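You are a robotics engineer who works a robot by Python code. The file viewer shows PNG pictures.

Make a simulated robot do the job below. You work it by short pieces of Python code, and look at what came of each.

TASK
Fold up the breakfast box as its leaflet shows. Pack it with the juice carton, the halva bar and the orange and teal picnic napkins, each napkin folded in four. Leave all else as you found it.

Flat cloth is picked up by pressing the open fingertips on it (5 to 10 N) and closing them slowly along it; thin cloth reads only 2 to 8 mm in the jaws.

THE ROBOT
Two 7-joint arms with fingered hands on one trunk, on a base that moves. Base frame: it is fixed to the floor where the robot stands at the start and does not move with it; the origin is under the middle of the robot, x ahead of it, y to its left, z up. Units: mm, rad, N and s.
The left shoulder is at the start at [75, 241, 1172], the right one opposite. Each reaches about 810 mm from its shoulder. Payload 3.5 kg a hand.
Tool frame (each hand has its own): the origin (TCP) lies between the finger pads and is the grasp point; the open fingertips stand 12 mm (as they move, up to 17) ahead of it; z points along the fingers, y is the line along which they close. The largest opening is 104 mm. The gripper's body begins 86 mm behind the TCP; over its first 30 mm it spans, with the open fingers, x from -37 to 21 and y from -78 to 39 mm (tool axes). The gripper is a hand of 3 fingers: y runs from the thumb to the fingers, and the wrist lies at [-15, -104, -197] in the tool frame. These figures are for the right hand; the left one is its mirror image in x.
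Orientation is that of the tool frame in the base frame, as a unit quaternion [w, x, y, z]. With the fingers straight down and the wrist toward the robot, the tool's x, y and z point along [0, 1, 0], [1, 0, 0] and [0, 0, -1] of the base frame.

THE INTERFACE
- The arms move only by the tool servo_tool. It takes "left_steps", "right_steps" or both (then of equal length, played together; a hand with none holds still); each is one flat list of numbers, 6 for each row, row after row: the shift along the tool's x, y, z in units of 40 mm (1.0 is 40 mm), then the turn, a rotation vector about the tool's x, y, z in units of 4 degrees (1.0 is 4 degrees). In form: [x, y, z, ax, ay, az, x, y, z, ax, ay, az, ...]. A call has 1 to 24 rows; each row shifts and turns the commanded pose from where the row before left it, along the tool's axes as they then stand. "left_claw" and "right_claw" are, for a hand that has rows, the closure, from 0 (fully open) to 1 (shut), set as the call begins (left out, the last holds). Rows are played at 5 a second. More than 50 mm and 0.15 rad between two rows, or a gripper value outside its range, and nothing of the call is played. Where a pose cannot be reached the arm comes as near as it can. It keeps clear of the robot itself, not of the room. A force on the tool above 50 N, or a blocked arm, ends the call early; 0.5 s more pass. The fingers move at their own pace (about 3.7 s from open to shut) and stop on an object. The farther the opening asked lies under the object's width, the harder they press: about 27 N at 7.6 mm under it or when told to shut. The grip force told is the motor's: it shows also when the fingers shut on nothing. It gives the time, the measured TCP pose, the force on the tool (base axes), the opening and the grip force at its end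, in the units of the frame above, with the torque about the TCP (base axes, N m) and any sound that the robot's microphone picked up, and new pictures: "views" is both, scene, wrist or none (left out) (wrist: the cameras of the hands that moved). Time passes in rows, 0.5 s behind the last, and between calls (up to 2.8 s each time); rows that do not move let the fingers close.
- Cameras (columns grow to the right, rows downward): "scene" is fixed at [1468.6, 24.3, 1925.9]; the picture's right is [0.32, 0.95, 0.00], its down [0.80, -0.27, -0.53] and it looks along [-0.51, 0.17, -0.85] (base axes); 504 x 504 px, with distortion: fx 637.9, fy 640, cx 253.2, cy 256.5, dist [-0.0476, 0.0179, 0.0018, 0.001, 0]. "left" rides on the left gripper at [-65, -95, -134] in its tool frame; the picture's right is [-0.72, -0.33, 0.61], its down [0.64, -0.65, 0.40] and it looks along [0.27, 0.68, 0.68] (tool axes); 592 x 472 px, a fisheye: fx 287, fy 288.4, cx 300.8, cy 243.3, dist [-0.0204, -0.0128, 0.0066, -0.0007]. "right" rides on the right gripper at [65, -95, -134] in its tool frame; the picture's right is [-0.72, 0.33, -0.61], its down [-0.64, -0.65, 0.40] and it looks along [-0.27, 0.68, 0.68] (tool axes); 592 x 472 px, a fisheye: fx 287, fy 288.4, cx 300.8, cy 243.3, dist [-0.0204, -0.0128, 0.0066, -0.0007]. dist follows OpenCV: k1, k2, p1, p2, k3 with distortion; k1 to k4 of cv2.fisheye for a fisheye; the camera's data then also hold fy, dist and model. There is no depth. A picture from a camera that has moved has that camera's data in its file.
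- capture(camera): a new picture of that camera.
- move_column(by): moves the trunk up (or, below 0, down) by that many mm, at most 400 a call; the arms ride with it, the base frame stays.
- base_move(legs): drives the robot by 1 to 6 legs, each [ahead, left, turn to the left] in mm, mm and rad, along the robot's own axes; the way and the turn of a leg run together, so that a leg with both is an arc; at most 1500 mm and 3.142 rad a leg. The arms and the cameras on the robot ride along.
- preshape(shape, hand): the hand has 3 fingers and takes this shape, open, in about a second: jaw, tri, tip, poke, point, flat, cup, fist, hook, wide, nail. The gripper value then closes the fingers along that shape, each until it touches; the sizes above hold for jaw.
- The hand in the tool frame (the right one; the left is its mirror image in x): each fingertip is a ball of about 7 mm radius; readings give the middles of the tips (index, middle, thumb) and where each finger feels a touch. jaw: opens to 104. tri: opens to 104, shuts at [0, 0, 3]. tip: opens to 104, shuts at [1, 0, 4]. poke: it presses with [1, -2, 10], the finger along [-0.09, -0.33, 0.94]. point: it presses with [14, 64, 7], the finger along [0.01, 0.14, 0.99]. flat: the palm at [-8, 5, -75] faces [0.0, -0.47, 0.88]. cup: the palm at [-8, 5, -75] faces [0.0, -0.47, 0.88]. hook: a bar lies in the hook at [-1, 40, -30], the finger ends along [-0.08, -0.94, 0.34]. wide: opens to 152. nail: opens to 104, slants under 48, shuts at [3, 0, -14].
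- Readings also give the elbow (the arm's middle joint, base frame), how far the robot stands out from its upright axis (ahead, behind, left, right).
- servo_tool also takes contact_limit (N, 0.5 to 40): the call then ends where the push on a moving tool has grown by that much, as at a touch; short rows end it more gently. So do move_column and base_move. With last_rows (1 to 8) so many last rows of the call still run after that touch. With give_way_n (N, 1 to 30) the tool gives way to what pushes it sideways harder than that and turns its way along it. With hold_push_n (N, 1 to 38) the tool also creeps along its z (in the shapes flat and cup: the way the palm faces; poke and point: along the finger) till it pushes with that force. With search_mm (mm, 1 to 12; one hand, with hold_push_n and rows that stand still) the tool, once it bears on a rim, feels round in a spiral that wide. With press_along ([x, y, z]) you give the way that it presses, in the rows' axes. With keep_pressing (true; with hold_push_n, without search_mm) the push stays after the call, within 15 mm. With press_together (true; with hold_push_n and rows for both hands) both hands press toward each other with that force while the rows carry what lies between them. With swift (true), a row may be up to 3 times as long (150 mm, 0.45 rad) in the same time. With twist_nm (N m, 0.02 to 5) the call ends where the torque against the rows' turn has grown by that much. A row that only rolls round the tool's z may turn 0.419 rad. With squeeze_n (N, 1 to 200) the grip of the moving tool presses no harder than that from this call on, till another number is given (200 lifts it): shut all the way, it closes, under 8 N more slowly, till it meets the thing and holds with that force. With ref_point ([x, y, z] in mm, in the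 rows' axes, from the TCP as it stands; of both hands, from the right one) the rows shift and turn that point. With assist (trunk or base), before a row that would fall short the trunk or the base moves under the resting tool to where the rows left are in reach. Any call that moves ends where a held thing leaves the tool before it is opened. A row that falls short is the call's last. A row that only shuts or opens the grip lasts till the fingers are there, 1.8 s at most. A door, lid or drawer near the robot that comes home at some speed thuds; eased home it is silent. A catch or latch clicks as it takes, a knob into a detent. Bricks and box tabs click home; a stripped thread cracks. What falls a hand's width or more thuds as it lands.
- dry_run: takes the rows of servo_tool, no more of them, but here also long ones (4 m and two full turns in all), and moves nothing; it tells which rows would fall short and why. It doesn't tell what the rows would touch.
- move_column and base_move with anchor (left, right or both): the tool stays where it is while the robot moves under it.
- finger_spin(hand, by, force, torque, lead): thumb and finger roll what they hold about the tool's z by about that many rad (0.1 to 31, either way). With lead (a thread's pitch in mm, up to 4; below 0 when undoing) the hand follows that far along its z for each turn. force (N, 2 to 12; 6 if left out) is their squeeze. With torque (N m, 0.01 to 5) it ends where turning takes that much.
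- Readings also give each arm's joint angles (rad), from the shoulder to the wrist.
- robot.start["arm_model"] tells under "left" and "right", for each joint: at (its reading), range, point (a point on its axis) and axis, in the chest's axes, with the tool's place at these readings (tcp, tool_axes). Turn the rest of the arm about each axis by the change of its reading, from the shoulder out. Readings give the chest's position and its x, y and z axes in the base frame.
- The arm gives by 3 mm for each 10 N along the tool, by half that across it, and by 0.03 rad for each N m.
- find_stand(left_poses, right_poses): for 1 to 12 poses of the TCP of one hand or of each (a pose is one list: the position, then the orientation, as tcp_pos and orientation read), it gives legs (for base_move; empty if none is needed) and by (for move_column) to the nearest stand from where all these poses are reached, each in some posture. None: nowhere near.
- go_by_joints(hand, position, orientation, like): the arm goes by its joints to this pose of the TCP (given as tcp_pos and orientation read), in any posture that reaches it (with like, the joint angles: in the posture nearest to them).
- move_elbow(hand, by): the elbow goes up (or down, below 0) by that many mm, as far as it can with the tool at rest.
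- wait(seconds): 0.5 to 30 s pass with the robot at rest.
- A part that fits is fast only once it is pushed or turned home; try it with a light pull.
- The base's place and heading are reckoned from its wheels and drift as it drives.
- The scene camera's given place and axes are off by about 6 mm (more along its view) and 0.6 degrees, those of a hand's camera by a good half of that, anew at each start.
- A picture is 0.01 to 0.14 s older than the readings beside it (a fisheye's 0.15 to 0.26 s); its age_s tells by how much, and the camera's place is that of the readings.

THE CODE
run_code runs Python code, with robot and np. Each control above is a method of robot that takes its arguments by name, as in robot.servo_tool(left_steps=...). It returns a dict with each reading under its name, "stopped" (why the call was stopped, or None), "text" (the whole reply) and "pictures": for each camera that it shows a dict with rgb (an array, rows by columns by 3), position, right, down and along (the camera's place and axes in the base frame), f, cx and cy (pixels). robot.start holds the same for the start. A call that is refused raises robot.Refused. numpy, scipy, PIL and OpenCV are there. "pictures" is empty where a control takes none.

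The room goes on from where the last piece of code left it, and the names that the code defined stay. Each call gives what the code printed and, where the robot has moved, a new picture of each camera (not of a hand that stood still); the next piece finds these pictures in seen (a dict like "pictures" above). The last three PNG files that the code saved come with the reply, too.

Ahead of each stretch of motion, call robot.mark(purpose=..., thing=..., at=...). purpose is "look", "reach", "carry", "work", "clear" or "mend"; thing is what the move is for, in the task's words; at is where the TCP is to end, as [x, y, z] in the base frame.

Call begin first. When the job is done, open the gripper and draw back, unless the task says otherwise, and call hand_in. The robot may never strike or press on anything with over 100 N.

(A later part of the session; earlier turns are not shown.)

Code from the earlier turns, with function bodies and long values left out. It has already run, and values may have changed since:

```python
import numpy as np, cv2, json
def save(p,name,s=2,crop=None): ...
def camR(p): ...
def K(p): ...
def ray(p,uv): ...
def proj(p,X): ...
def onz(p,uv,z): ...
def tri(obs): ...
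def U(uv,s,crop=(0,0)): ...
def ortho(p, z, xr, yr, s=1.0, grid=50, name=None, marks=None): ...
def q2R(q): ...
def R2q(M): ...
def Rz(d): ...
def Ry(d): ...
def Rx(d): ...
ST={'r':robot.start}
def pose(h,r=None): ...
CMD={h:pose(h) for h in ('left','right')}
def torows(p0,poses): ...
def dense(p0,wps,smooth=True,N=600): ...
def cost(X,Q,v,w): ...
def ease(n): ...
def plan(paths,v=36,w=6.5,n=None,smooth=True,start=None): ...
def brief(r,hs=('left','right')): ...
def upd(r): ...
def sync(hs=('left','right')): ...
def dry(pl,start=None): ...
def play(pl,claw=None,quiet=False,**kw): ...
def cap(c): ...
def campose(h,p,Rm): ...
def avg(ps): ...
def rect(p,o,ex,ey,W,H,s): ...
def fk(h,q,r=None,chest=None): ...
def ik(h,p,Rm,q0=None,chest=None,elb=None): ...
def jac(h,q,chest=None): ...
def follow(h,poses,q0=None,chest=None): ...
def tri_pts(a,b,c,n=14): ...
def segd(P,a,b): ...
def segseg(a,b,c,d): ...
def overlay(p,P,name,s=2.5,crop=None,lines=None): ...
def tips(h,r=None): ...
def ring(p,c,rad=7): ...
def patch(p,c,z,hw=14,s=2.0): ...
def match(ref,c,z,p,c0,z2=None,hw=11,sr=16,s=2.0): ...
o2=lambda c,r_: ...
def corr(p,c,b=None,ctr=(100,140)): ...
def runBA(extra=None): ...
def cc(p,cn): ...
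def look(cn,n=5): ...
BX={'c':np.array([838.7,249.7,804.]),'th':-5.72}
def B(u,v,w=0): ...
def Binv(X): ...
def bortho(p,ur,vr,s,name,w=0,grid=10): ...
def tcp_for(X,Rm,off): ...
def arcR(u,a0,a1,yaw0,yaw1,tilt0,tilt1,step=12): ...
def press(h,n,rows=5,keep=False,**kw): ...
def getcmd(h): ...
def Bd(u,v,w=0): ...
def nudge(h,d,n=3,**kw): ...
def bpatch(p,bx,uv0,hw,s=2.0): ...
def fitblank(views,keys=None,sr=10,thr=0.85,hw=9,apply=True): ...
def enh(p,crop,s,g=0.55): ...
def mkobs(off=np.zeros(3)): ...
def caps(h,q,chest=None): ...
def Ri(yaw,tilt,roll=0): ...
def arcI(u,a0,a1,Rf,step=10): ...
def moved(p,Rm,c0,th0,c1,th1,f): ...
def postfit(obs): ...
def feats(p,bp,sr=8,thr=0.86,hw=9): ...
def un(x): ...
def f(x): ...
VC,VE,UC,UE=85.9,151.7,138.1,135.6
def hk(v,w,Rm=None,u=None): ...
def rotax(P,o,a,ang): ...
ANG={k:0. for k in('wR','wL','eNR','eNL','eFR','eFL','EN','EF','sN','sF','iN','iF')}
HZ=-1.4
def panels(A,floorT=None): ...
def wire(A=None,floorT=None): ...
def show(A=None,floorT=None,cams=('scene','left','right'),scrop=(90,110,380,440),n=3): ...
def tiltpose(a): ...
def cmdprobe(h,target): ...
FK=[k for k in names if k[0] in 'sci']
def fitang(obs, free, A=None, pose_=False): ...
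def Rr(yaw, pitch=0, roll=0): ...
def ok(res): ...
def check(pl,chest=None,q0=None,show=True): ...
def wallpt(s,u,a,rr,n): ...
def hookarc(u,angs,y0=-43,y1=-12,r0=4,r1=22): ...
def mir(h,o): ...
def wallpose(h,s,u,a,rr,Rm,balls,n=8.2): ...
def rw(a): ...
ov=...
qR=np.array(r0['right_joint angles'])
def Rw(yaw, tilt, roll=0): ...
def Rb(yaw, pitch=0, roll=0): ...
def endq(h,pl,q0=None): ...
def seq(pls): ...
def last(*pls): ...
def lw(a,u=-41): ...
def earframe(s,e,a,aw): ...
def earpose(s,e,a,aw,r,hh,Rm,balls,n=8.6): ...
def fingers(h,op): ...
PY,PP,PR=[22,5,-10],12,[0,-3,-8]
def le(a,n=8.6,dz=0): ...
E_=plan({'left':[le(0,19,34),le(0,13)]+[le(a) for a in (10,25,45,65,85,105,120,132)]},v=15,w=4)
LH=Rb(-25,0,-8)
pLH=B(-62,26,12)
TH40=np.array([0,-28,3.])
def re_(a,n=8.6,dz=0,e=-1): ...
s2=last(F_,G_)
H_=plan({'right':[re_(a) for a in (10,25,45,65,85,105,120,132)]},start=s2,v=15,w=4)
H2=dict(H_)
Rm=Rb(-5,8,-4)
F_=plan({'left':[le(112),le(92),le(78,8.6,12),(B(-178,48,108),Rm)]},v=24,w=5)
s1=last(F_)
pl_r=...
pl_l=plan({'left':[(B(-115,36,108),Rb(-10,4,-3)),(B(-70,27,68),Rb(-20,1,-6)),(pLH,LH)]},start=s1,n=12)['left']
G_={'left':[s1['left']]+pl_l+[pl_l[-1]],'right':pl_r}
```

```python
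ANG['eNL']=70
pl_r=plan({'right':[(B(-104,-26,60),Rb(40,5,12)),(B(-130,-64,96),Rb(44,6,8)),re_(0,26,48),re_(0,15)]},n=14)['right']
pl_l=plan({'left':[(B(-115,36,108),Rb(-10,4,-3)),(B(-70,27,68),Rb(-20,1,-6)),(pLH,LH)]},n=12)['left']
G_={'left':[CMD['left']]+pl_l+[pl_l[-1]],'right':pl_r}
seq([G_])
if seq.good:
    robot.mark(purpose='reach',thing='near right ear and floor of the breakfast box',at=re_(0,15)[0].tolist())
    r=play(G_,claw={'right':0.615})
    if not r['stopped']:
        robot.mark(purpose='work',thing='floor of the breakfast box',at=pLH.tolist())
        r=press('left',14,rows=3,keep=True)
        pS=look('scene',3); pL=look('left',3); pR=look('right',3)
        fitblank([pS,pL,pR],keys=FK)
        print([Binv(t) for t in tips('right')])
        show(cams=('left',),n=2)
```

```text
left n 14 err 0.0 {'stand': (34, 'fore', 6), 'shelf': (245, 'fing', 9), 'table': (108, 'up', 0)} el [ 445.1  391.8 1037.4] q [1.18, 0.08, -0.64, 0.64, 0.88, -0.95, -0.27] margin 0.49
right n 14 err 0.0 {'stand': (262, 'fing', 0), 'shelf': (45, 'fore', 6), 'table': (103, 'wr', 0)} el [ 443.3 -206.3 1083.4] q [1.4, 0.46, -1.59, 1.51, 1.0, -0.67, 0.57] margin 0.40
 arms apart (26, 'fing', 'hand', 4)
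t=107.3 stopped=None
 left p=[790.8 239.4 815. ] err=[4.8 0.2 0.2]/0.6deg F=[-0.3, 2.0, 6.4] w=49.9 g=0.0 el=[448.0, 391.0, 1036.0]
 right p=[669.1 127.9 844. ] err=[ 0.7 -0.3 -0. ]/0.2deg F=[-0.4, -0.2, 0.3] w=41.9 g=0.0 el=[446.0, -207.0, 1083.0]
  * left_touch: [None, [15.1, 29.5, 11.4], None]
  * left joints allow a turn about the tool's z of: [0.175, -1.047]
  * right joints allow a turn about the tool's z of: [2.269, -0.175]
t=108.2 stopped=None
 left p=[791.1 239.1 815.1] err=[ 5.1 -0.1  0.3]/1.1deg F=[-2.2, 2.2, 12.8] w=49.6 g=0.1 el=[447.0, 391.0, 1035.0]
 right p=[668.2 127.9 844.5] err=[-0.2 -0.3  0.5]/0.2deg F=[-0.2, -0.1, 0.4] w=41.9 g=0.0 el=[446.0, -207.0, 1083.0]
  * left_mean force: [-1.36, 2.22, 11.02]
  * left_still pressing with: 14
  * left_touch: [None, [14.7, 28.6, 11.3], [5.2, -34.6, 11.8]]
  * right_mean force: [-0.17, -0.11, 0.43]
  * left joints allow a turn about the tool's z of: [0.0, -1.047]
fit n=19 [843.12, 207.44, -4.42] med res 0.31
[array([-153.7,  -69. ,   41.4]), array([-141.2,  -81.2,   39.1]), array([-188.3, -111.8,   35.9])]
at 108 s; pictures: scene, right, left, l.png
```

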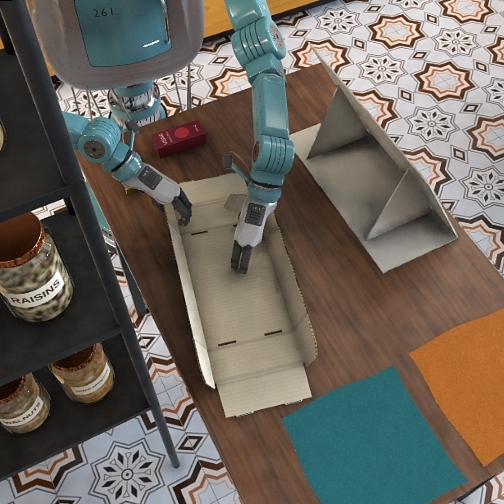

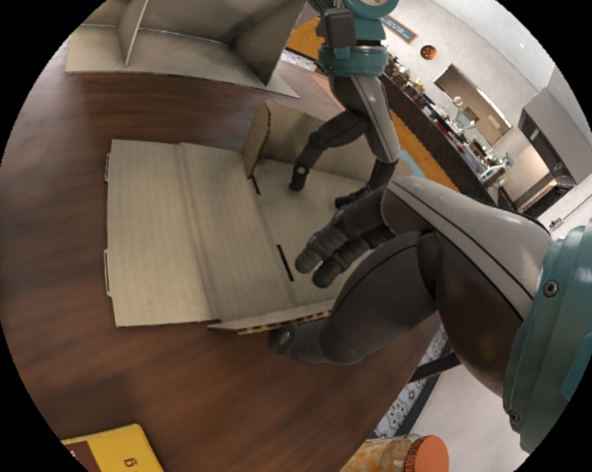

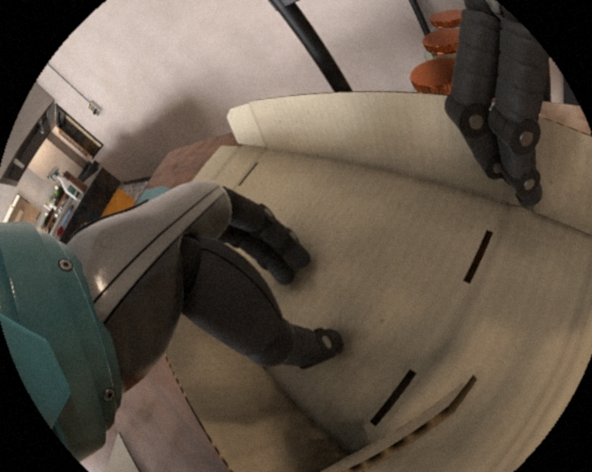

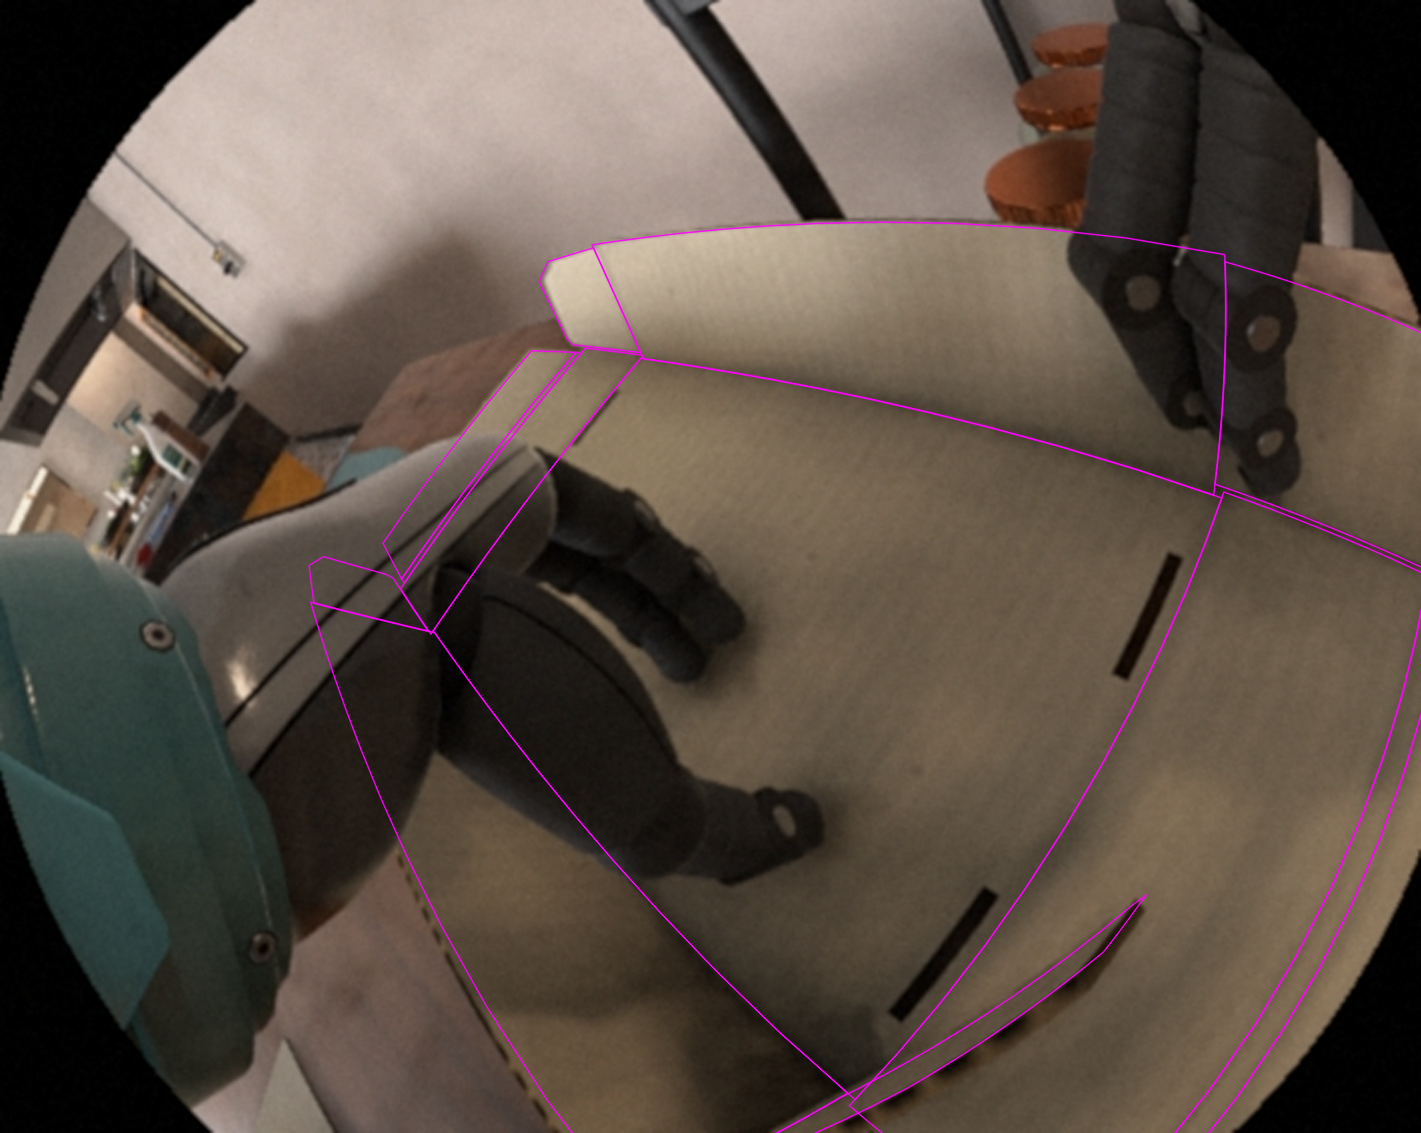

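```python
sync(('right',))
H_=plan({'right':[re_(a) for a in (10,25,45,65,85,105,120,132)]},v=15,w=4)
s1=last(H_)
o,dw,de,ne=earframe(-1,-1,72,73)
RP=Rb(17,5,12); pP=tcp_for(B(*(o+44*dw+52*de)),RP,[0,0,3.5])
o2_,dw2,de2,ne2=earframe(-1,-1,100,72)
Rm=Rb(6,6,15)
I_=plan({'right':[(tcp_for(B(*(o2_+44*dw2+53*de2+5*ne2)),Rm,[0,0,3.5]),Rm),(pP,RP)]},start=s1,n=5)
seq([H_,I_])
if seq.good:
    robot.mark(purpose='work',thing='near right ear of the breakfast box',at=re_(132)[0].tolist())
    r=play(H_)
    print([Binv(t) for t in tips('right')])
    p1=look('left',1)
    if not r['stopped']:
        robot.mark(purpose='reach',thing='near right ear of the breakfast box',at=pP.tolist())
        I_['right']+= [I_['right'][-1]]
        r=play(I_,claw={'right':1.0},squeeze_n=15)
        ANG['eNR']=72
        A=dict(ANG); A['eNR']=132; A['wR']=70
        ov(p1,'a.png',2,None,A)
        show(cams=('left','right'),n=2)
```

```text
right n 14 err 0.0 {'stand': (285, 'cam', 9), 'shelf': (67, 'fore', 0), 'table': (147, 'wr', 0)} el [ 457.2 -124.1 1061.9] q [1.33, 0.18, -1.39, 1.18, 0.57, -0.94, 1.36] margin 0.58
 arms apart (32, 'cam', 'cam', 12)
right n 5 err 0.0 {'stand': (279, 'cam', 1), 'shelf': (88, 'fore', 0), 'table': (157, 'wr', 0)} el [ 452.2 -159.2 1063.4] q [1.34, 0.3, -1.47, 1.5, 0.62, -1.0, 1.23] margin 0.60
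 arms apart (34, 'cam', 'cam', 0)
t=112.2 stopped=None
 left p=[793.5 238.1 815.7] err=[ 7.5 -1.1  0.9]/1.8deg F=[1.9, 0.6, 13.3] w=51.8 g=0.0 el=[447.0, 390.0, 1036.0]
 right p=[763.3 156.4 863.8] err=[ 0.8 -0.2 -0.3]/0.2deg F=[-0.9, 0.3, 0.3] w=38.8 g=0.1 el=[457.0, -123.0, 1059.0]
  * left_still pressing with: 14
  * left_touch: [None, [15.0, 33.8, 12.4], None]
  * right_touch: [None, None, [-4.4, -22.1, 4.7]]
  * right joints allow a turn about the tool's z of: [0.873, -0.524]
[array([-48.7, -49.9,  62.2]), array([-48. , -66.4,  56.2]), array([-103.2,  -55.9,   55.4])]
t=113.9 stopped=None
 left p=[793.2 237.5 815. ] err=[ 7.2 -1.7  0.2]/1.4deg F=[4.0, -0.2, 13.1] w=47.7 g=0.9 el=[448.0, 389.0, 1037.0]
 right p=[689.4 167.1 860.2] err=[ 1.6  0.1 -1.1]/0.2deg F=[-0.1, -0.2, -0.3] w=13.3 g=0.0 el=[453.0, -158.0, 1061.0]
  * left_still pressing with: 14
  * left_touch: [None, [16.4, 35.1, 10.6], [6.4, -29.5, 11.2]]
  * right joints allow a turn about the tool's z of: [1.571, -0.524]
at 115 s; pictures: scene, right, a.png, l.png, r.png
```

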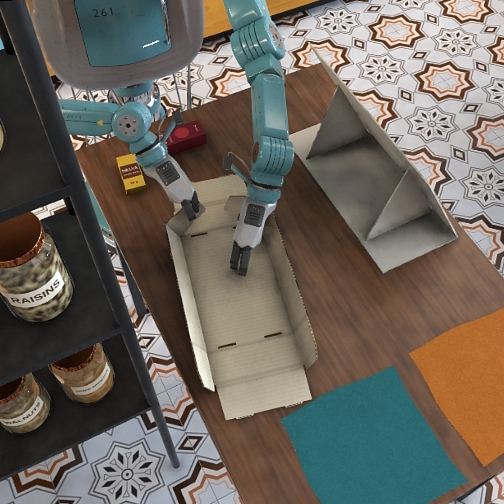

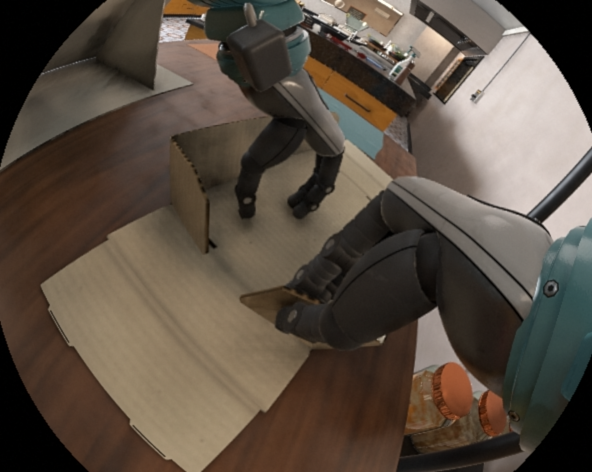

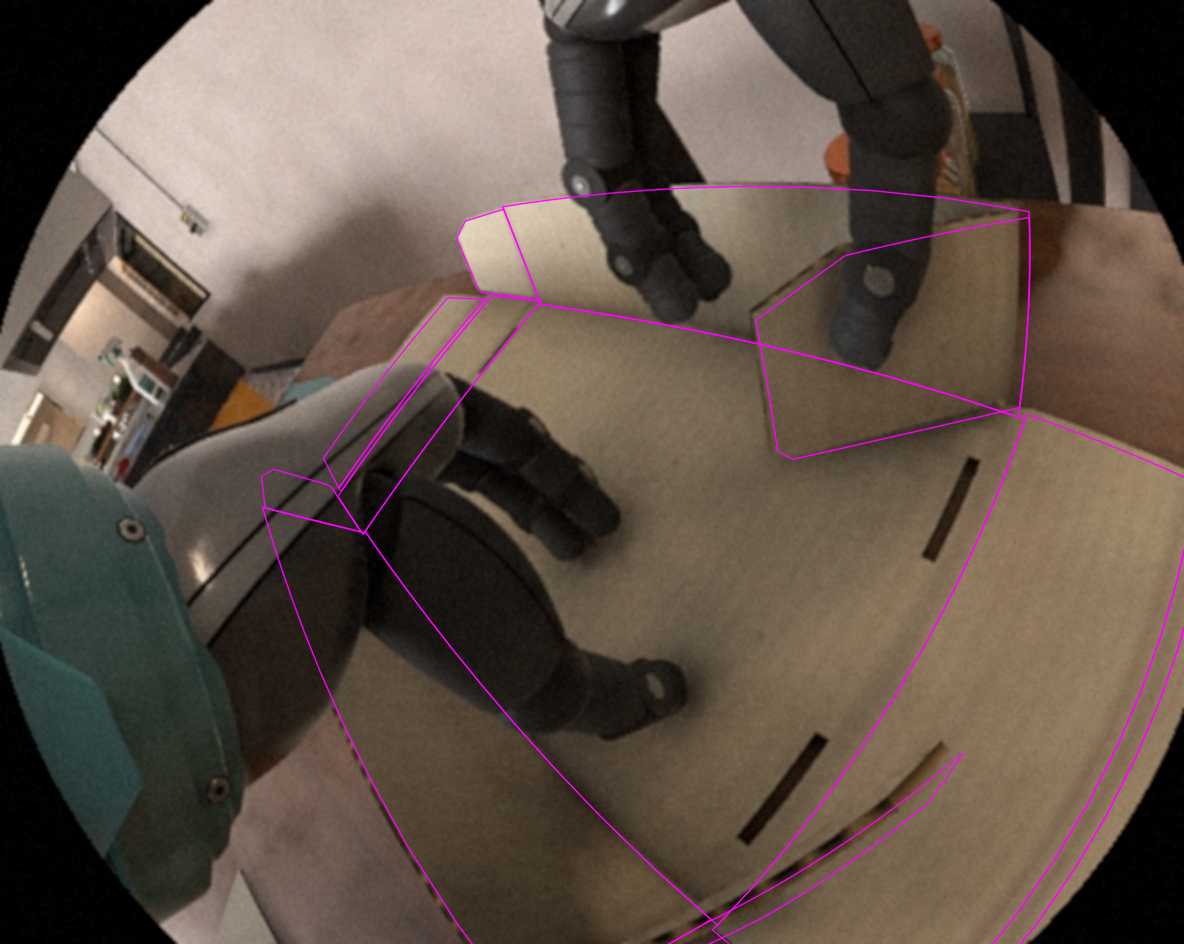

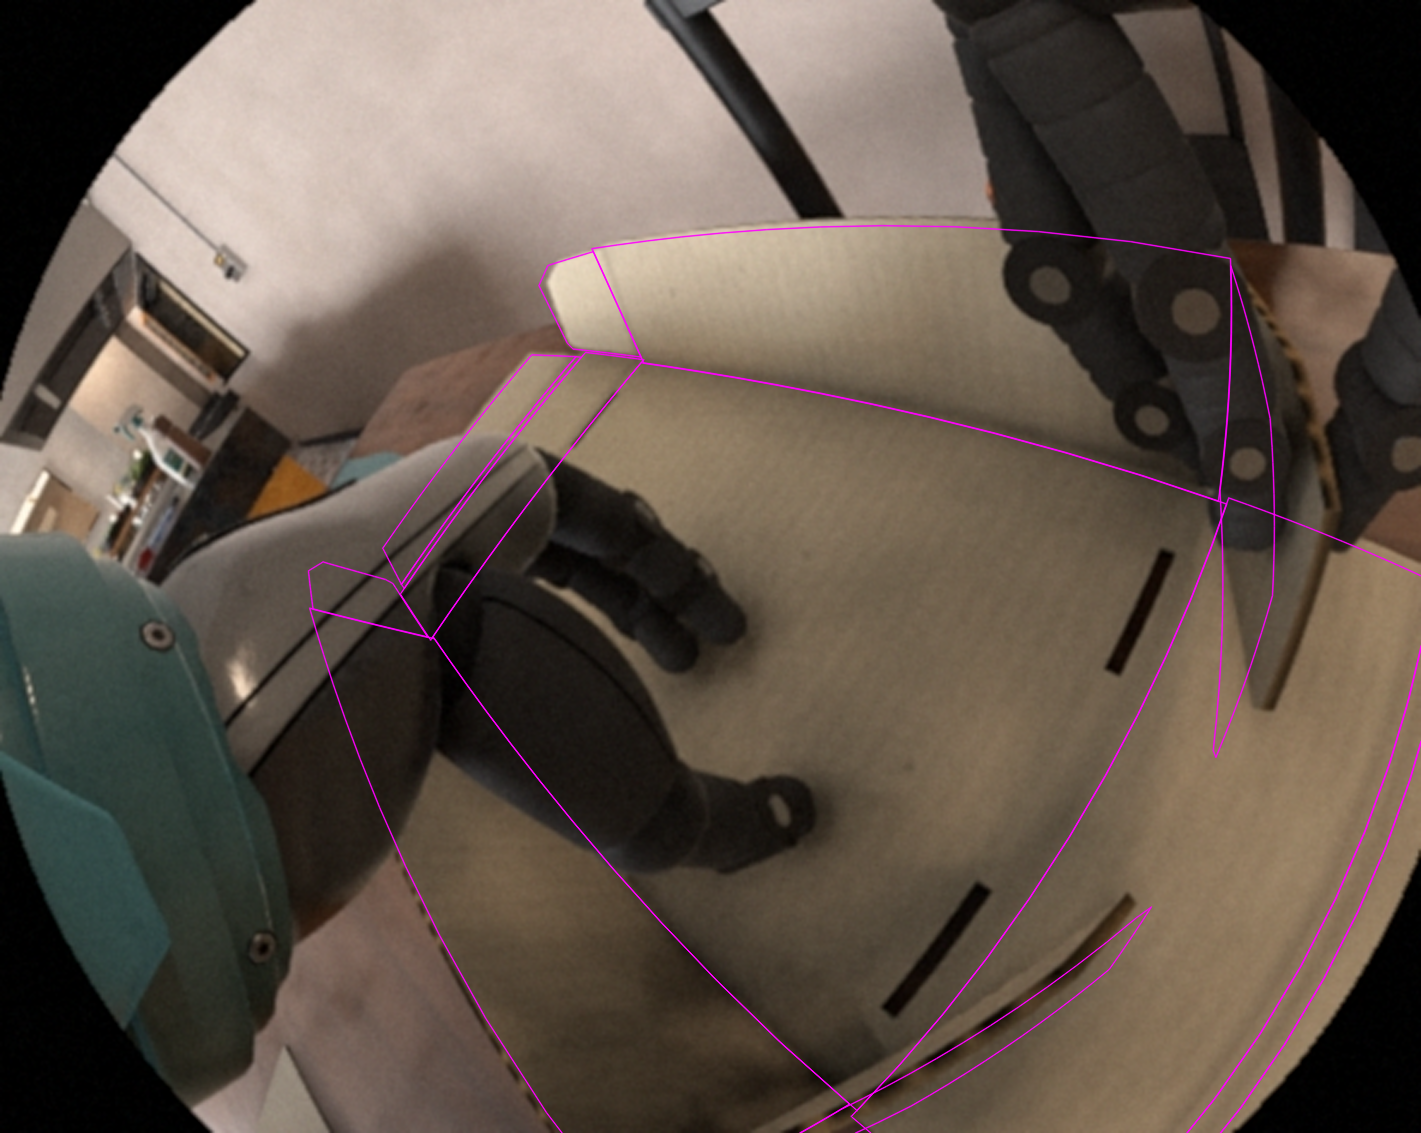

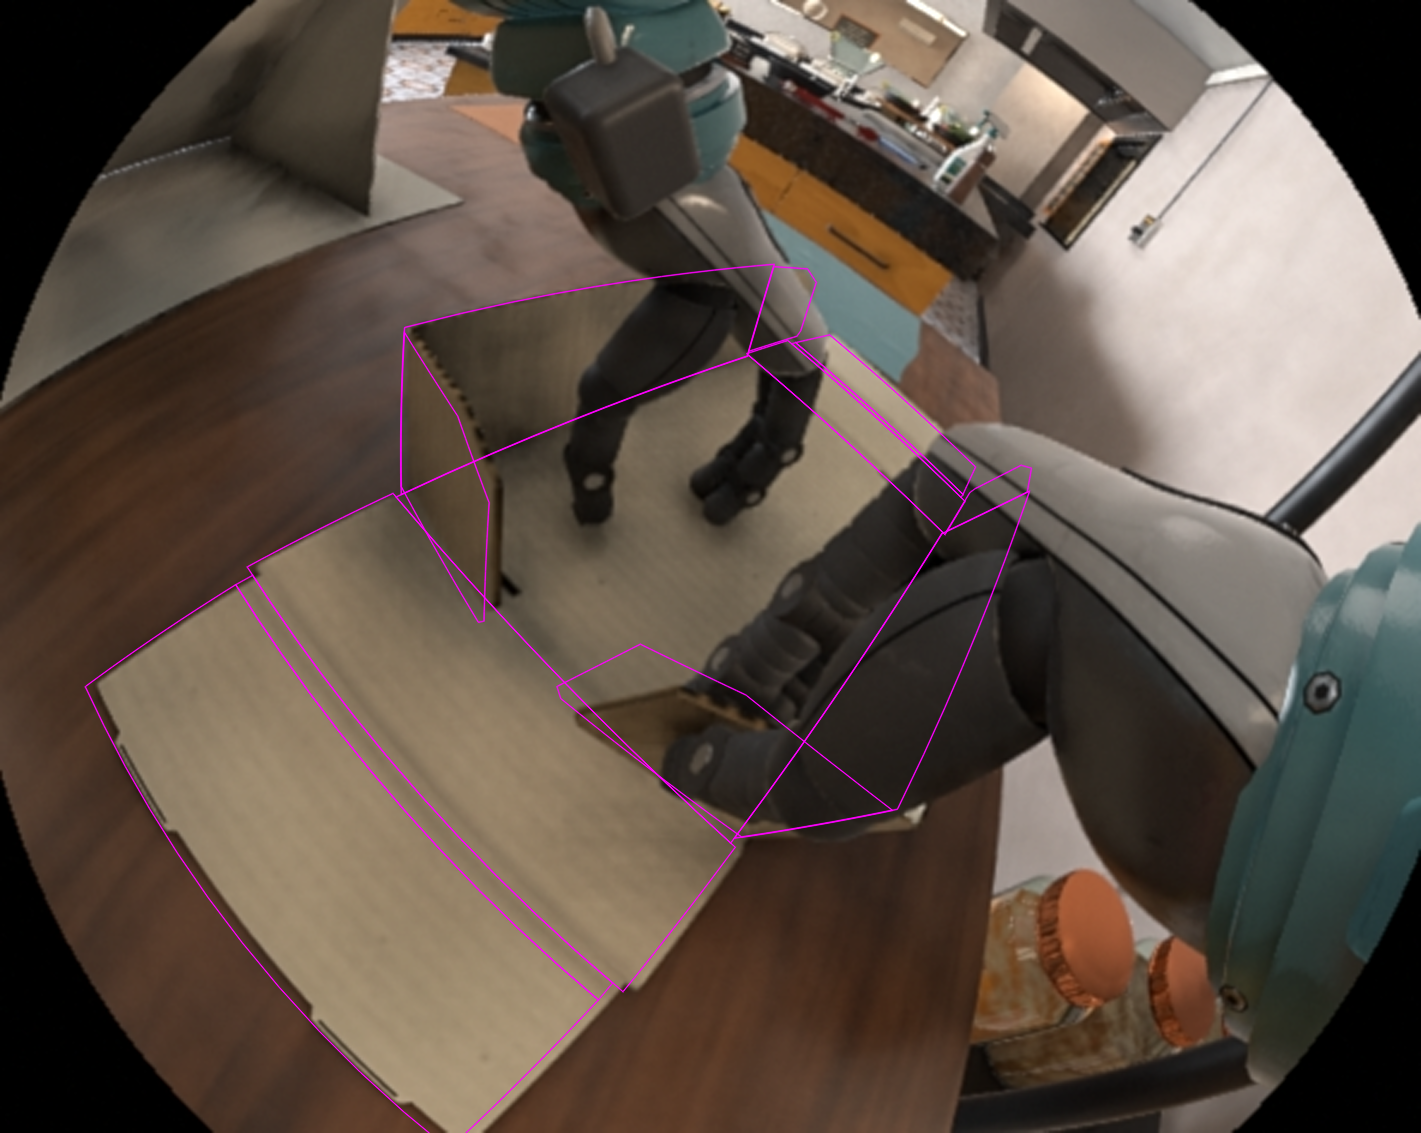

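```python
rc=robot.capture(camera='right'); print(rc['text'][:900])
pS=look('scene',4); pL=look('left',3); pR=look('right',3)
fitblank([pS,pL,pR],keys=FK)
save(pS,'s.png',9,crop=(105,105,225,205))
save(pR,'r.png',4,crop=(200,220,420,400))
```

```text
taken
fit n=19 [847.17, 205.51, -4.33] med res 0.29
at 115 s; pictures: s.png, r.png
```

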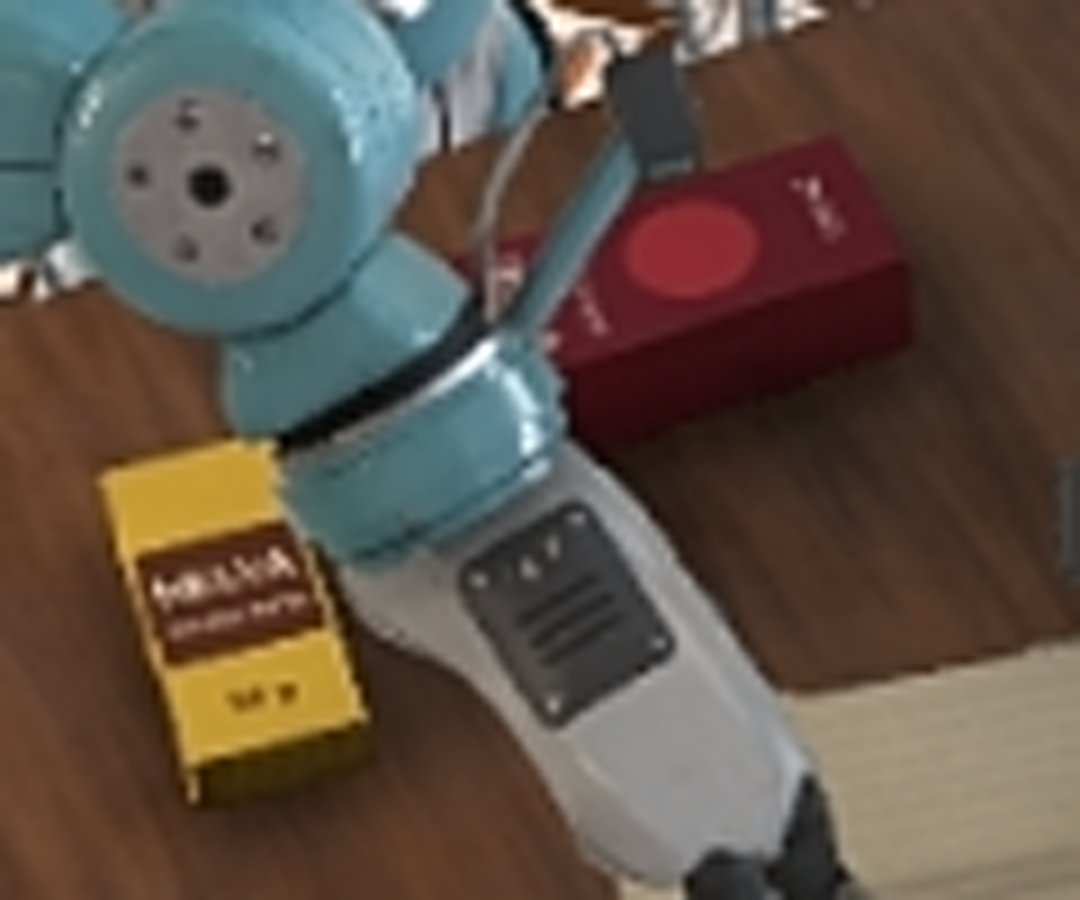

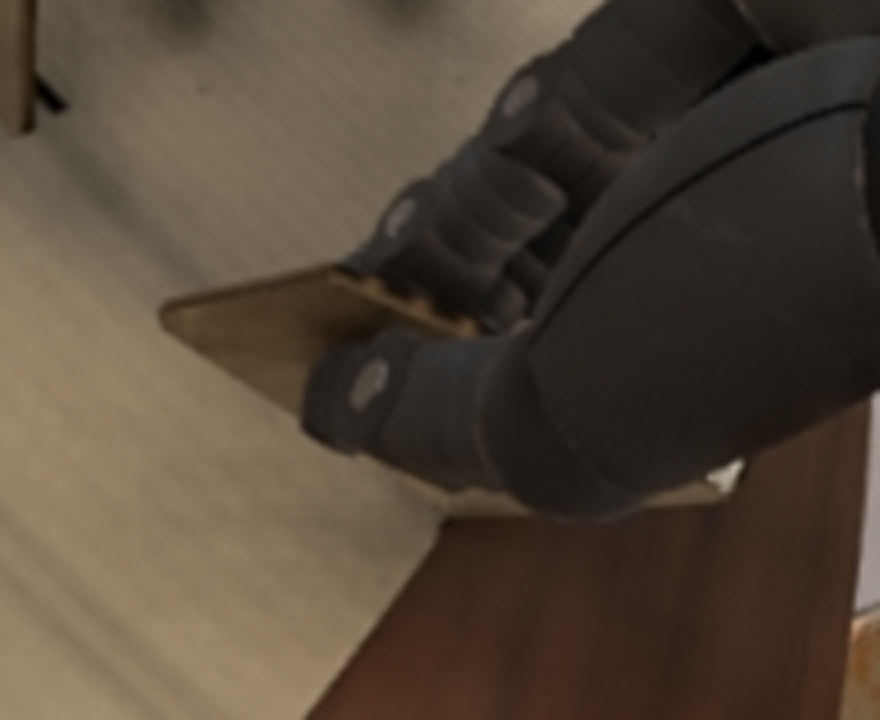

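```python
cr=(105,105)
for uv in [(912,343),(600,447),(200,807),(372,762)]: print(onz(pS,U(uv,9,cr),800))
for uv in [(905,258),(835,138)]: print(onz(pS,U(uv,9,cr),838))
for uv in [(102,473),(192,768),(367,718)]: print(onz(pS,U(uv,9,cr),822))
BX0={k:np.copy(v) for k,v in BX.items()}
def flap(e,al,g1,g2):
    """side view (u,w) of base hinge, two top hinges, edge; and direction/outer normal of the inner flap"""
    d=lambda a:np.array([e*np.cos(np.radians(a)),np.sin(np.radians(a))])
    p0=np.array([e*UC,HZ]); p1=p0+65*d(al); p2=p1+7*d(al+g1); a3=al+g1+g2
    return p0,p1,p2,p2+63.5*d(a3),d(a3),d(a3-90)
def ipt(e,al,g,r,n,v):
    p0,p1,p2,p3,d,no=flap(e,al,g/2,g/2); q=p2+r*d+n*no
    return B(q[0],v,q[1])
def flappts(e,al,g):
    p0,p1,p2,p3,d,no=flap(e,al,g/2,g/2)
    S=[p0+(p1-p0)*t for t in np.linspace(0,1,6)]+[p2+(p3+3*d-p2)*t for t in np.linspace(0,1,8)]
    return np.array([B(s[0],v,s[1]) for s in S for v in np.linspace(-85,85,18)])
def capdist(h,q,P):
    C=caps(h,q); C=C.items() if isinstance(C,dict) else C
    return {k:round(float(segd(P,c[0],c[1]).min()-c[2])) for k,c in C}
print(type(caps('right',qR)))
BX['c']=BX0['c']+np.array([-62,8,0.]); BX['th']=-3.0
sw=np.concatenate([flappts(-1,al,g) for al,g in [(60,20),(80,25),(92,30),(92,50),(92,70),(90,90),(90,110),(90,130)]])
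qr=np.array(ST['r']['right_joint angles'])
for u,v,yaw,pit,rol in [(0,-25,35,0,25),(10,-25,35,5,25),(10,-20,45,5,22),(15,-20,50,8,20),(5,-30,45,3,25)]:
    Rm=Rb(yaw,pit,rol); pl=plan({'right':[(B(-100,-40,120),None),(B(u,v,90),Rm),(B(u,v,14),Rm)]})
    check(pl); q=follow('right',pl['right'])[-1][0]
    print((u,v,yaw,pit,rol),capdist('right',q,sw))
BX.update({k:np.copy(v) for k,v in BX0.items()}); BX['th']=float(BX['th'])
```

```text
[[464.7 259.1 800. ]]
[[473.7 172.4 800. ]]
[[555.8  48.6 800. ]]
[[555.6  92.4 800. ]]
[[470.2 257.7 838. ]]
[[424.1 252.2 838. ]]
[[461.5  47.8 822. ]]
[[561.3  49.  822. ]]
[[559.7  93.1 822. ]]
<class 'dict'>
right n 10 err 19.8 {'stand': (278, 'cam', 2), 'shelf': (33, 'fore', 6), 'table': (113, 'wr', 9)} el [ 457.8  -43.2 1073. ] q [1.37, -0.09, -1.4, 0.35, 1.85, -0.67, -0.28] margin 0.31
 arms apart (1, 'hand', 'fing', 7)
(0, -25, 35, 0, 25) {'up': 215, 'fore': 63, 'wr': 31, 'cam': 17, 'hand': 40, 'fing': 82, 'th': 1}
right n 10 err 19.1 {'stand': (278, 'cam', 2), 'shelf': (30, 'fore', 5), 'table': (108, 'wr', 9)} el [ 457.1  -53.9 1066. ] q [1.34, -0.05, -1.39, 0.41, 1.85, -0.57, -0.28] margin 0.12
 arms apart (5, 'hand', 'fing', 7)
(10, -25, 35, 5, 25) {'up': 219, 'fore': 61, 'wr': 30, 'cam': 11, 'hand': 41, 'fing': 89, 'th': 8}
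right n 11 err 26.7 {'stand': (277, 'cam', 2), 'shelf': (34, 'fore', 7), 'table': (113, 'wr', 10)} el [ 455.1  -33.7 1071.2] q [1.33, -0.13, -1.13, 0.28, 1.7, -0.7, -0.55] margin 0.25
 arms apart (-6, 'hand', 'fing', 8)
(10, -20, 45, 5, 22) {'up': 209, 'fore': 63, 'wr': 30, 'cam': 6, 'hand': 39, 'fing': 78, 'th': 5}
right n 11 err 29.6 {'stand': (278, 'cam', 1), 'shelf': (30, 'fore', 7), 'table': (113, 'wr', 10)} el [ 455.4  -37.9 1069.6] q [1.33, -0.11, -1.19, 0.3, 1.81, -0.68, -0.67] margin 0.27
 arms apart (-8, 'hand', 'fing', 9)
(15, -20, 50, 8, 20) {'up': 210, 'fore': 65, 'wr': 30, 'cam': 2, 'hand': 38, 'fing': 76, 'th': 8}
right n 11 err 27.3 {'stand': (278, 'cam', 1), 'shelf': (23, 'fore', 7), 'table': (113, 'wr', 10)} el [ 456.3  -38.  1072. ] q [1.33, -0.12, -1.06, 0.27, 1.68, -0.77, -0.56] margin 0.23
 arms apart (3, 'hand', 'fing', 8)
(5, -30, 45, 3, 25) {'up': 211, 'fore': 75, 'wr': 37, 'cam': 14, 'hand': 41, 'fing': 76, 'th': 2}
at 115 s; pictures: none, as the robot has not moved
```

```python
print([k for k in robot.start.keys()])
print(np.round(robot.start['arm_model']['left']['range'],2))
print(robot.start['chest position'],robot.start['chest axes'],robot.start['trunk travel left (down, up)'])
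BX['c']=BX0['c']+np.array([-55,8,0.]); BX['th']=-4.0
def P7(p,Rm): return list(map(float,p))+list(map(float,R2q(Rm)))
Rm=Rb(40,0,24); pr=P7(B(15,-22,14),Rm)
Rl=Rb(0,25,0); pl1=P7(B(-300,55,30),Rl); pl2=P7(B(-245,55,25),Rl)
rs=robot.find_stand(left_poses=[pl1,pl2],right_poses=[pr]); print(rs['text'])
BX.update({k:np.copy(v) for k,v in BX0.items()}); BX['th']=float(BX['th'])
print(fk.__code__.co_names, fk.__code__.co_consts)
```

```text
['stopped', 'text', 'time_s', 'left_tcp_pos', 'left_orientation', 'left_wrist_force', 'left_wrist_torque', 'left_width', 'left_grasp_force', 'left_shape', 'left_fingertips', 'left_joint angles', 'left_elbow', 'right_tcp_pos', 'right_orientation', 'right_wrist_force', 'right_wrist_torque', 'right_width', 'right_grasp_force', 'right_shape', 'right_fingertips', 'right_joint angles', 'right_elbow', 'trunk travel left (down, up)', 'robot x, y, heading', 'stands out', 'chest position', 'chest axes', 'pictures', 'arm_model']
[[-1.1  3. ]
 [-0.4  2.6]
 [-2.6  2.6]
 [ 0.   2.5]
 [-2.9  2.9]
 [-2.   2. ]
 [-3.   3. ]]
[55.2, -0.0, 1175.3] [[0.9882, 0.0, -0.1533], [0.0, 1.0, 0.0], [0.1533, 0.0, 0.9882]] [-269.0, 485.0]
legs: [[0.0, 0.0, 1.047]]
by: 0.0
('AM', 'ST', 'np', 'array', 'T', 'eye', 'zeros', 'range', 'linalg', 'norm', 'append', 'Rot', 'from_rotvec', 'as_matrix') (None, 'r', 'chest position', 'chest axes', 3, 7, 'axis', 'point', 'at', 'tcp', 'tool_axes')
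at 115 s; pictures: scene
```

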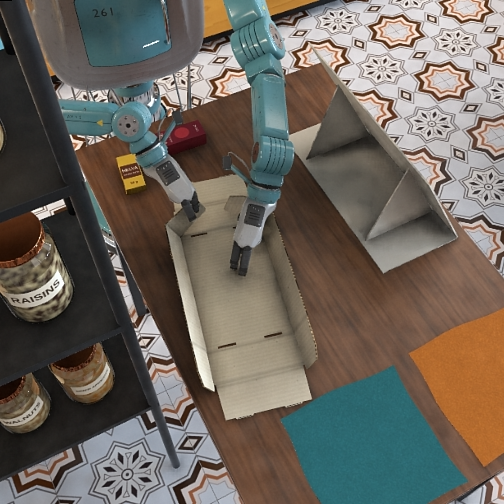

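```python
import copy
getcmd('left')
REAL=ST['r']; CMDreal=dict(CMD)
def virt(turn,dxy=(0,0),steps=6,anchor=True):
    r=dict(REAL); bx=np.array(REAL['robot x, y, heading'][:2]+[0.])
    q={h:np.array(REAL[h+'_joint angles']) for h in ('left','right')}
    ST['r']=r; worst=0
    for k in range(1,steps+1):
        T=Rz(turn*k/steps); d=np.array([dxy[0],dxy[1],0])*k/steps
        r['chest position']=(bx+d+T@(np.array(REAL['chest position'])-bx)).tolist()
        r['chest axes']=(np.array(REAL['chest axes'])@T.T).tolist()
        if anchor:
            for h in q:
                res=follow(h,[CMD[h]],q[h]); q[h]=res[-1][0]; worst=max(worst,res[-1][1])
    for h in q: r[h+'_joint angles']=q[h].tolist()
    return worst
def unvirt():
    ST['r']=REAL; CMD.update(CMDreal); BX['c']=np.copy(BX0['c']); BX['th']=float(BX0['th'])
for turn in (12,18,25):
    print('turn',turn,'anchor err',virt(turn))
    BX['c']=BX0['c']+np.array([-55,10,0.]); BX['th']=-4.0
    sw=np.concatenate([flappts(-1,al,g) for al,g in [(60,20),(80,25),(92,30),(92,50),(92,70),(90,90),(90,110),(90,130)]])
    for u,v,yaw,pit,rol in [(15,-22,40,0,24)]:
        Rm=Rb(yaw,pit,rol); pl=plan({'right':[(B(-100,-40,120),None),(B(u,v,90),Rm),(B(u,v,14),Rm)],'left':[(B(-100,40,120),Rb(-5,5,0)),(B(-280,55,100),Rb(0,25,0)),(B(-280,55,25),Rb(0,25,0))]})
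        check(pl); q=follow('right',pl['right'])[-1][0]
        print((u,v,yaw,pit,rol),capdist('right',q,sw))
        pl2=plan({'left':[(B(-170,50,110),Rb(0,25,0)),(B(-110,50,65),Rb(0,20,0)),(B(-135,50,25),Rb(0,0,0))]},start=last(pl)); pl2['right']=[pl['right'][-1]]*len(pl2['left'])
        check(pl2,q0={h:follow(h,pl[h])[-1][0] for h in pl})
    unvirt()
```

```text
turn 12 anchor err 24.05811651510999
left n 14 err 169.8 {'stand': (68, 'fore', 0), 'shelf': (227, 'cam', 13), 'table': (95, 'wr', 13)} el [ 401.2  305.3 1087.6] q [1.39, -0.4, -1.5, 0.03, 1.23, -1.08, 0.18] margin 0.00
right n 14 err 7.0 {'stand': (274, 'cam', 2), 'shelf': (8, 'fore', 8), 'table': (111, 'wr', 13)} el [ 505.4  -21.4 1073. ] q [1.35, 0.1, -1.14, 0.29, 1.75, -0.81, -0.43] margin 0.26
 arms apart (-4, 'cam', 'cam', 6)
(15, -22, 40, 0, 24) {'up': 184, 'fore': 79, 'wr': 59, 'cam': 25, 'hand': 70, 'fing': 110, 'th': 34}
left n 12 err 165.5 {'stand': (141, 'fore', 0), 'shelf': (222, 'cam', 8), 'table': (111, 'wr', 0)} el [ 406.   306.3 1103.9] q [1.46, -0.4, -1.52, 0.03, 1.3, -0.99, 0.2] margin 0.00
right n 12 err 7.0 {'stand': (277, 'fing', 0), 'shelf': (33, 'fore', 0), 'table': (111, 'wr', 11)} el [ 505.5  -18.4 1075.1] q [1.36, 0.09, -1.21, 0.27, 1.83, -0.8, -0.45] margin 0.24
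 arms apart (26, 'cam', 'cam', 7)
turn 18 anchor err 43.99902340401476
left n 14 err 33.5 {'stand': (67, 'fore', 0), 'shelf': (260, 'fing', 2), 'table': (88, 'cam', 13)} el [ 356.   545.1 1124.2] q [1.62, 0.28, -2.31, 2.14, -0.09, -1.4, 2.12] margin 0.13
right n 14 err 0.0 {'stand': (274, 'cam', 2), 'shelf': (-4, 'fore', 8), 'table': (109, 'wr', 13)} el [ 527.9  -53.6 1060.4] q [1.29, 0.35, -1.18, 0.58, 1.74, -0.8, -0.27] margin 0.55
 arms apart (-4, 'cam', 'cam', 3)
(15, -22, 40, 0, 24) {'up': 193, 'fore': 86, 'wr': 67, 'cam': 32, 'hand': 79, 'fing': 117, 'th': 42}
left n 12 err 0.0 {'stand': (59, 'fore', 7), 'shelf': (273, 'cam', 10), 'table': (99, 'cam', 0)} el [ 393.7  457.2 1185.3] q [1.83, -0.03, -2.28, 1.32, 1.06, -0.63, 1.45] margin 0.27
right n 12 err 0.0 {'stand': (274, 'fing', 0), 'shelf': (14, 'fore', 11), 'table': (109, 'wr', 11)} el [ 527.9  -53.6 1060.4] q [1.29, 0.35, -1.18, 0.58, 1.74, -0.8, -0.27] margin 0.55
 arms apart (96, 'hand', 'cam', 7)
turn 25 anchor err 64.37790933527346
left n 14 err 56.4 {'stand': (65, 'fore', 0), 'shelf': (260, 'cam', 3), 'table': (88, 'cam', 13)} el [ 329.2  538.3 1133.7] q [1.66, 0.14, -2.31, 2.04, -0.06, -1.29, 2.13] margin 0.02
right n 14 err 0.0 {'stand': (274, 'cam', 2), 'shelf': (-19, 'fore', 9), 'table': (109, 'wr', 13)} el [ 547.3  -90.5 1059.3] q [1.23, 0.65, -1.23, 0.91, 1.72, -0.71, -0.08] margin 0.47
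 arms apart (-4, 'cam', 'cam', 3)
(15, -22, 40, 0, 24) {'up': 218, 'fore': 86, 'wr': 67, 'cam': 32, 'hand': 79, 'fing': 117, 'th': 42}
left n 12 err 0.0 {'stand': (76, 'fore', 7), 'shelf': (273, 'cam', 10), 'table': (99, 'cam', 0)} el [ 367.   430.  1180.7] q [1.82, -0.25, -2.34, 1.12, 1.28, -0.53, 1.27] margin 0.16
right n 12 err 0.0 {'stand': (274, 'fing', 0), 'shelf': (-7, 'fore', 11), 'table': (109, 'wr', 11)} el [ 547.3  -90.5 1059.3] q [1.23, 0.65, -1.23, 0.91, 1.72, -0.71, -0.08] margin 0.87
 arms apart (96, 'hand', 'cam', 7)
at 115 s; pictures: scene
```

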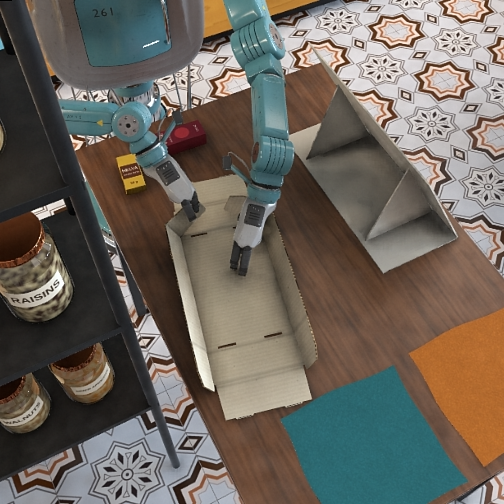

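```python
unvirt()
BX['c']=BX0['c']+np.array([-72,10,0.]); BX['th']=-5.0
print(B(-277,-64),B(-274,-84),B(-277,64),B(-274,84))
sw=np.concatenate([flappts(-1,al,g) for al,g in [(60,20),(80,25),(92,30),(92,50),(92,70),(90,90),(90,110),(90,130)]])
for u,v,yaw,pit,rol in [(-10,-25,35,3,18),(-12,-30,35,0,20),(-15,-35,40,0,18),(-10,-30,25,0,22),(-5,-35,20,3,20)]:
    Rm=Rb(yaw,pit,rol); pl=plan({'right':[(B(-100,-40,120),None),(B(u,v,90),Rm),(B(u,v,12),Rm)],'left':[(B(-60,60,120),Rb(-15,5,-5)),(B(-280,55,100),Rb(0,25,0)),(B(-280,55,25),Rb(0,25,0))]})
    check({'right':pl['right']}); q=follow('right',pl['right'])[-1][0]
    print((u,v,yaw,pit,rol),capdist('right',q,sw))
check({'left':pl['left']})
unvirt()
```

```text
[493.6 175.9 802.8] [494.9 155.7 802.8] [504.8 303.4 802.8] [509.5 323.1 802.8]
right n 15 err 0.0 {'stand': (269, 'cam', 3), 'shelf': (44, 'fore', 9), 'table': (110, 'wr', 14)} el [ 454.3  -41.  1064.9] q [1.32, -0.1, -1.25, 0.43, 1.47, -0.67, -0.11] margin 0.30
 arms apart (-7, 'hand', 'fing', 11)
(-10, -25, 35, 3, 18) {'up': 210, 'fore': 52, 'wr': 26, 'cam': 9, 'hand': 42, 'fing': 86, 'th': 10}
right n 15 err 4.3 {'stand': (268, 'cam', 3), 'shelf': (39, 'fore', 9), 'table': (110, 'wr', 14)} el [ 451.4   -5.1 1084.2] q [1.37, -0.22, -1.14, 0.13, 1.6, -0.75, -0.37] margin 0.09
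 arms apart (-3, 'hand', 'fing', 11)
(-12, -30, 35, 0, 20) {'up': 199, 'fore': 60, 'wr': 31, 'cam': 13, 'hand': 43, 'fing': 84, 'th': 7}
right n 15 err 7.3 {'stand': (268, 'cam', 3), 'shelf': (36, 'fore', 9), 'table': (111, 'wr', 14)} el [ 452.8  -10.2 1083.2] q [1.37, -0.21, -1.17, 0.16, 1.63, -0.79, -0.45] margin 0.09
 arms apart (-2, 'hand', 'fing', 11)
(-15, -35, 40, 0, 18) {'up': 201, 'fore': 64, 'wr': 31, 'cam': 12, 'hand': 41, 'fing': 76, 'th': 6}
right n 15 err 0.0 {'stand': (269, 'cam', 3), 'shelf': (43, 'fore', 9), 'table': (109, 'wr', 14)} el [ 454.9  -60.4 1058.2] q [1.31, -0.03, -1.28, 0.57, 1.33, -0.67, 0.23] margin 0.37
 arms apart (6, 'hand', 'fing', 11)
(-10, -30, 25, 0, 22) {'up': 221, 'fore': 52, 'wr': 26, 'cam': 14, 'hand': 41, 'fing': 91, 'th': 7}
right n 15 err 0.0 {'stand': (268, 'cam', 3), 'shelf': (51, 'fore', 9), 'table': (108, 'wr', 14)} el [ 454.6  -83.3 1052.3] q [1.3, 0.05, -1.36, 0.76, 1.07, -0.62, 0.62] margin 0.45
 arms apart (16, 'hand', 'fing', 11)
(-5, -35, 20, 3, 20) {'up': 236, 'fore': 43, 'wr': 18, 'cam': 10, 'hand': 33, 'fing': 91, 'th': 7}
left n 15 err 22.2 {'stand': (7, 'fore', 4), 'shelf': (252, 'hand', 0), 'table': (56, 'up', 11)} el [163.7 549.9 920. ] q [0.02, 0.65, -0.74, 2.4, -0.49, -1.14, 0.99] margin 0.00
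 arms apart (51, 'cam', 'cam', 6)
at 115 s; pictures: none, as the robot has not moved
```

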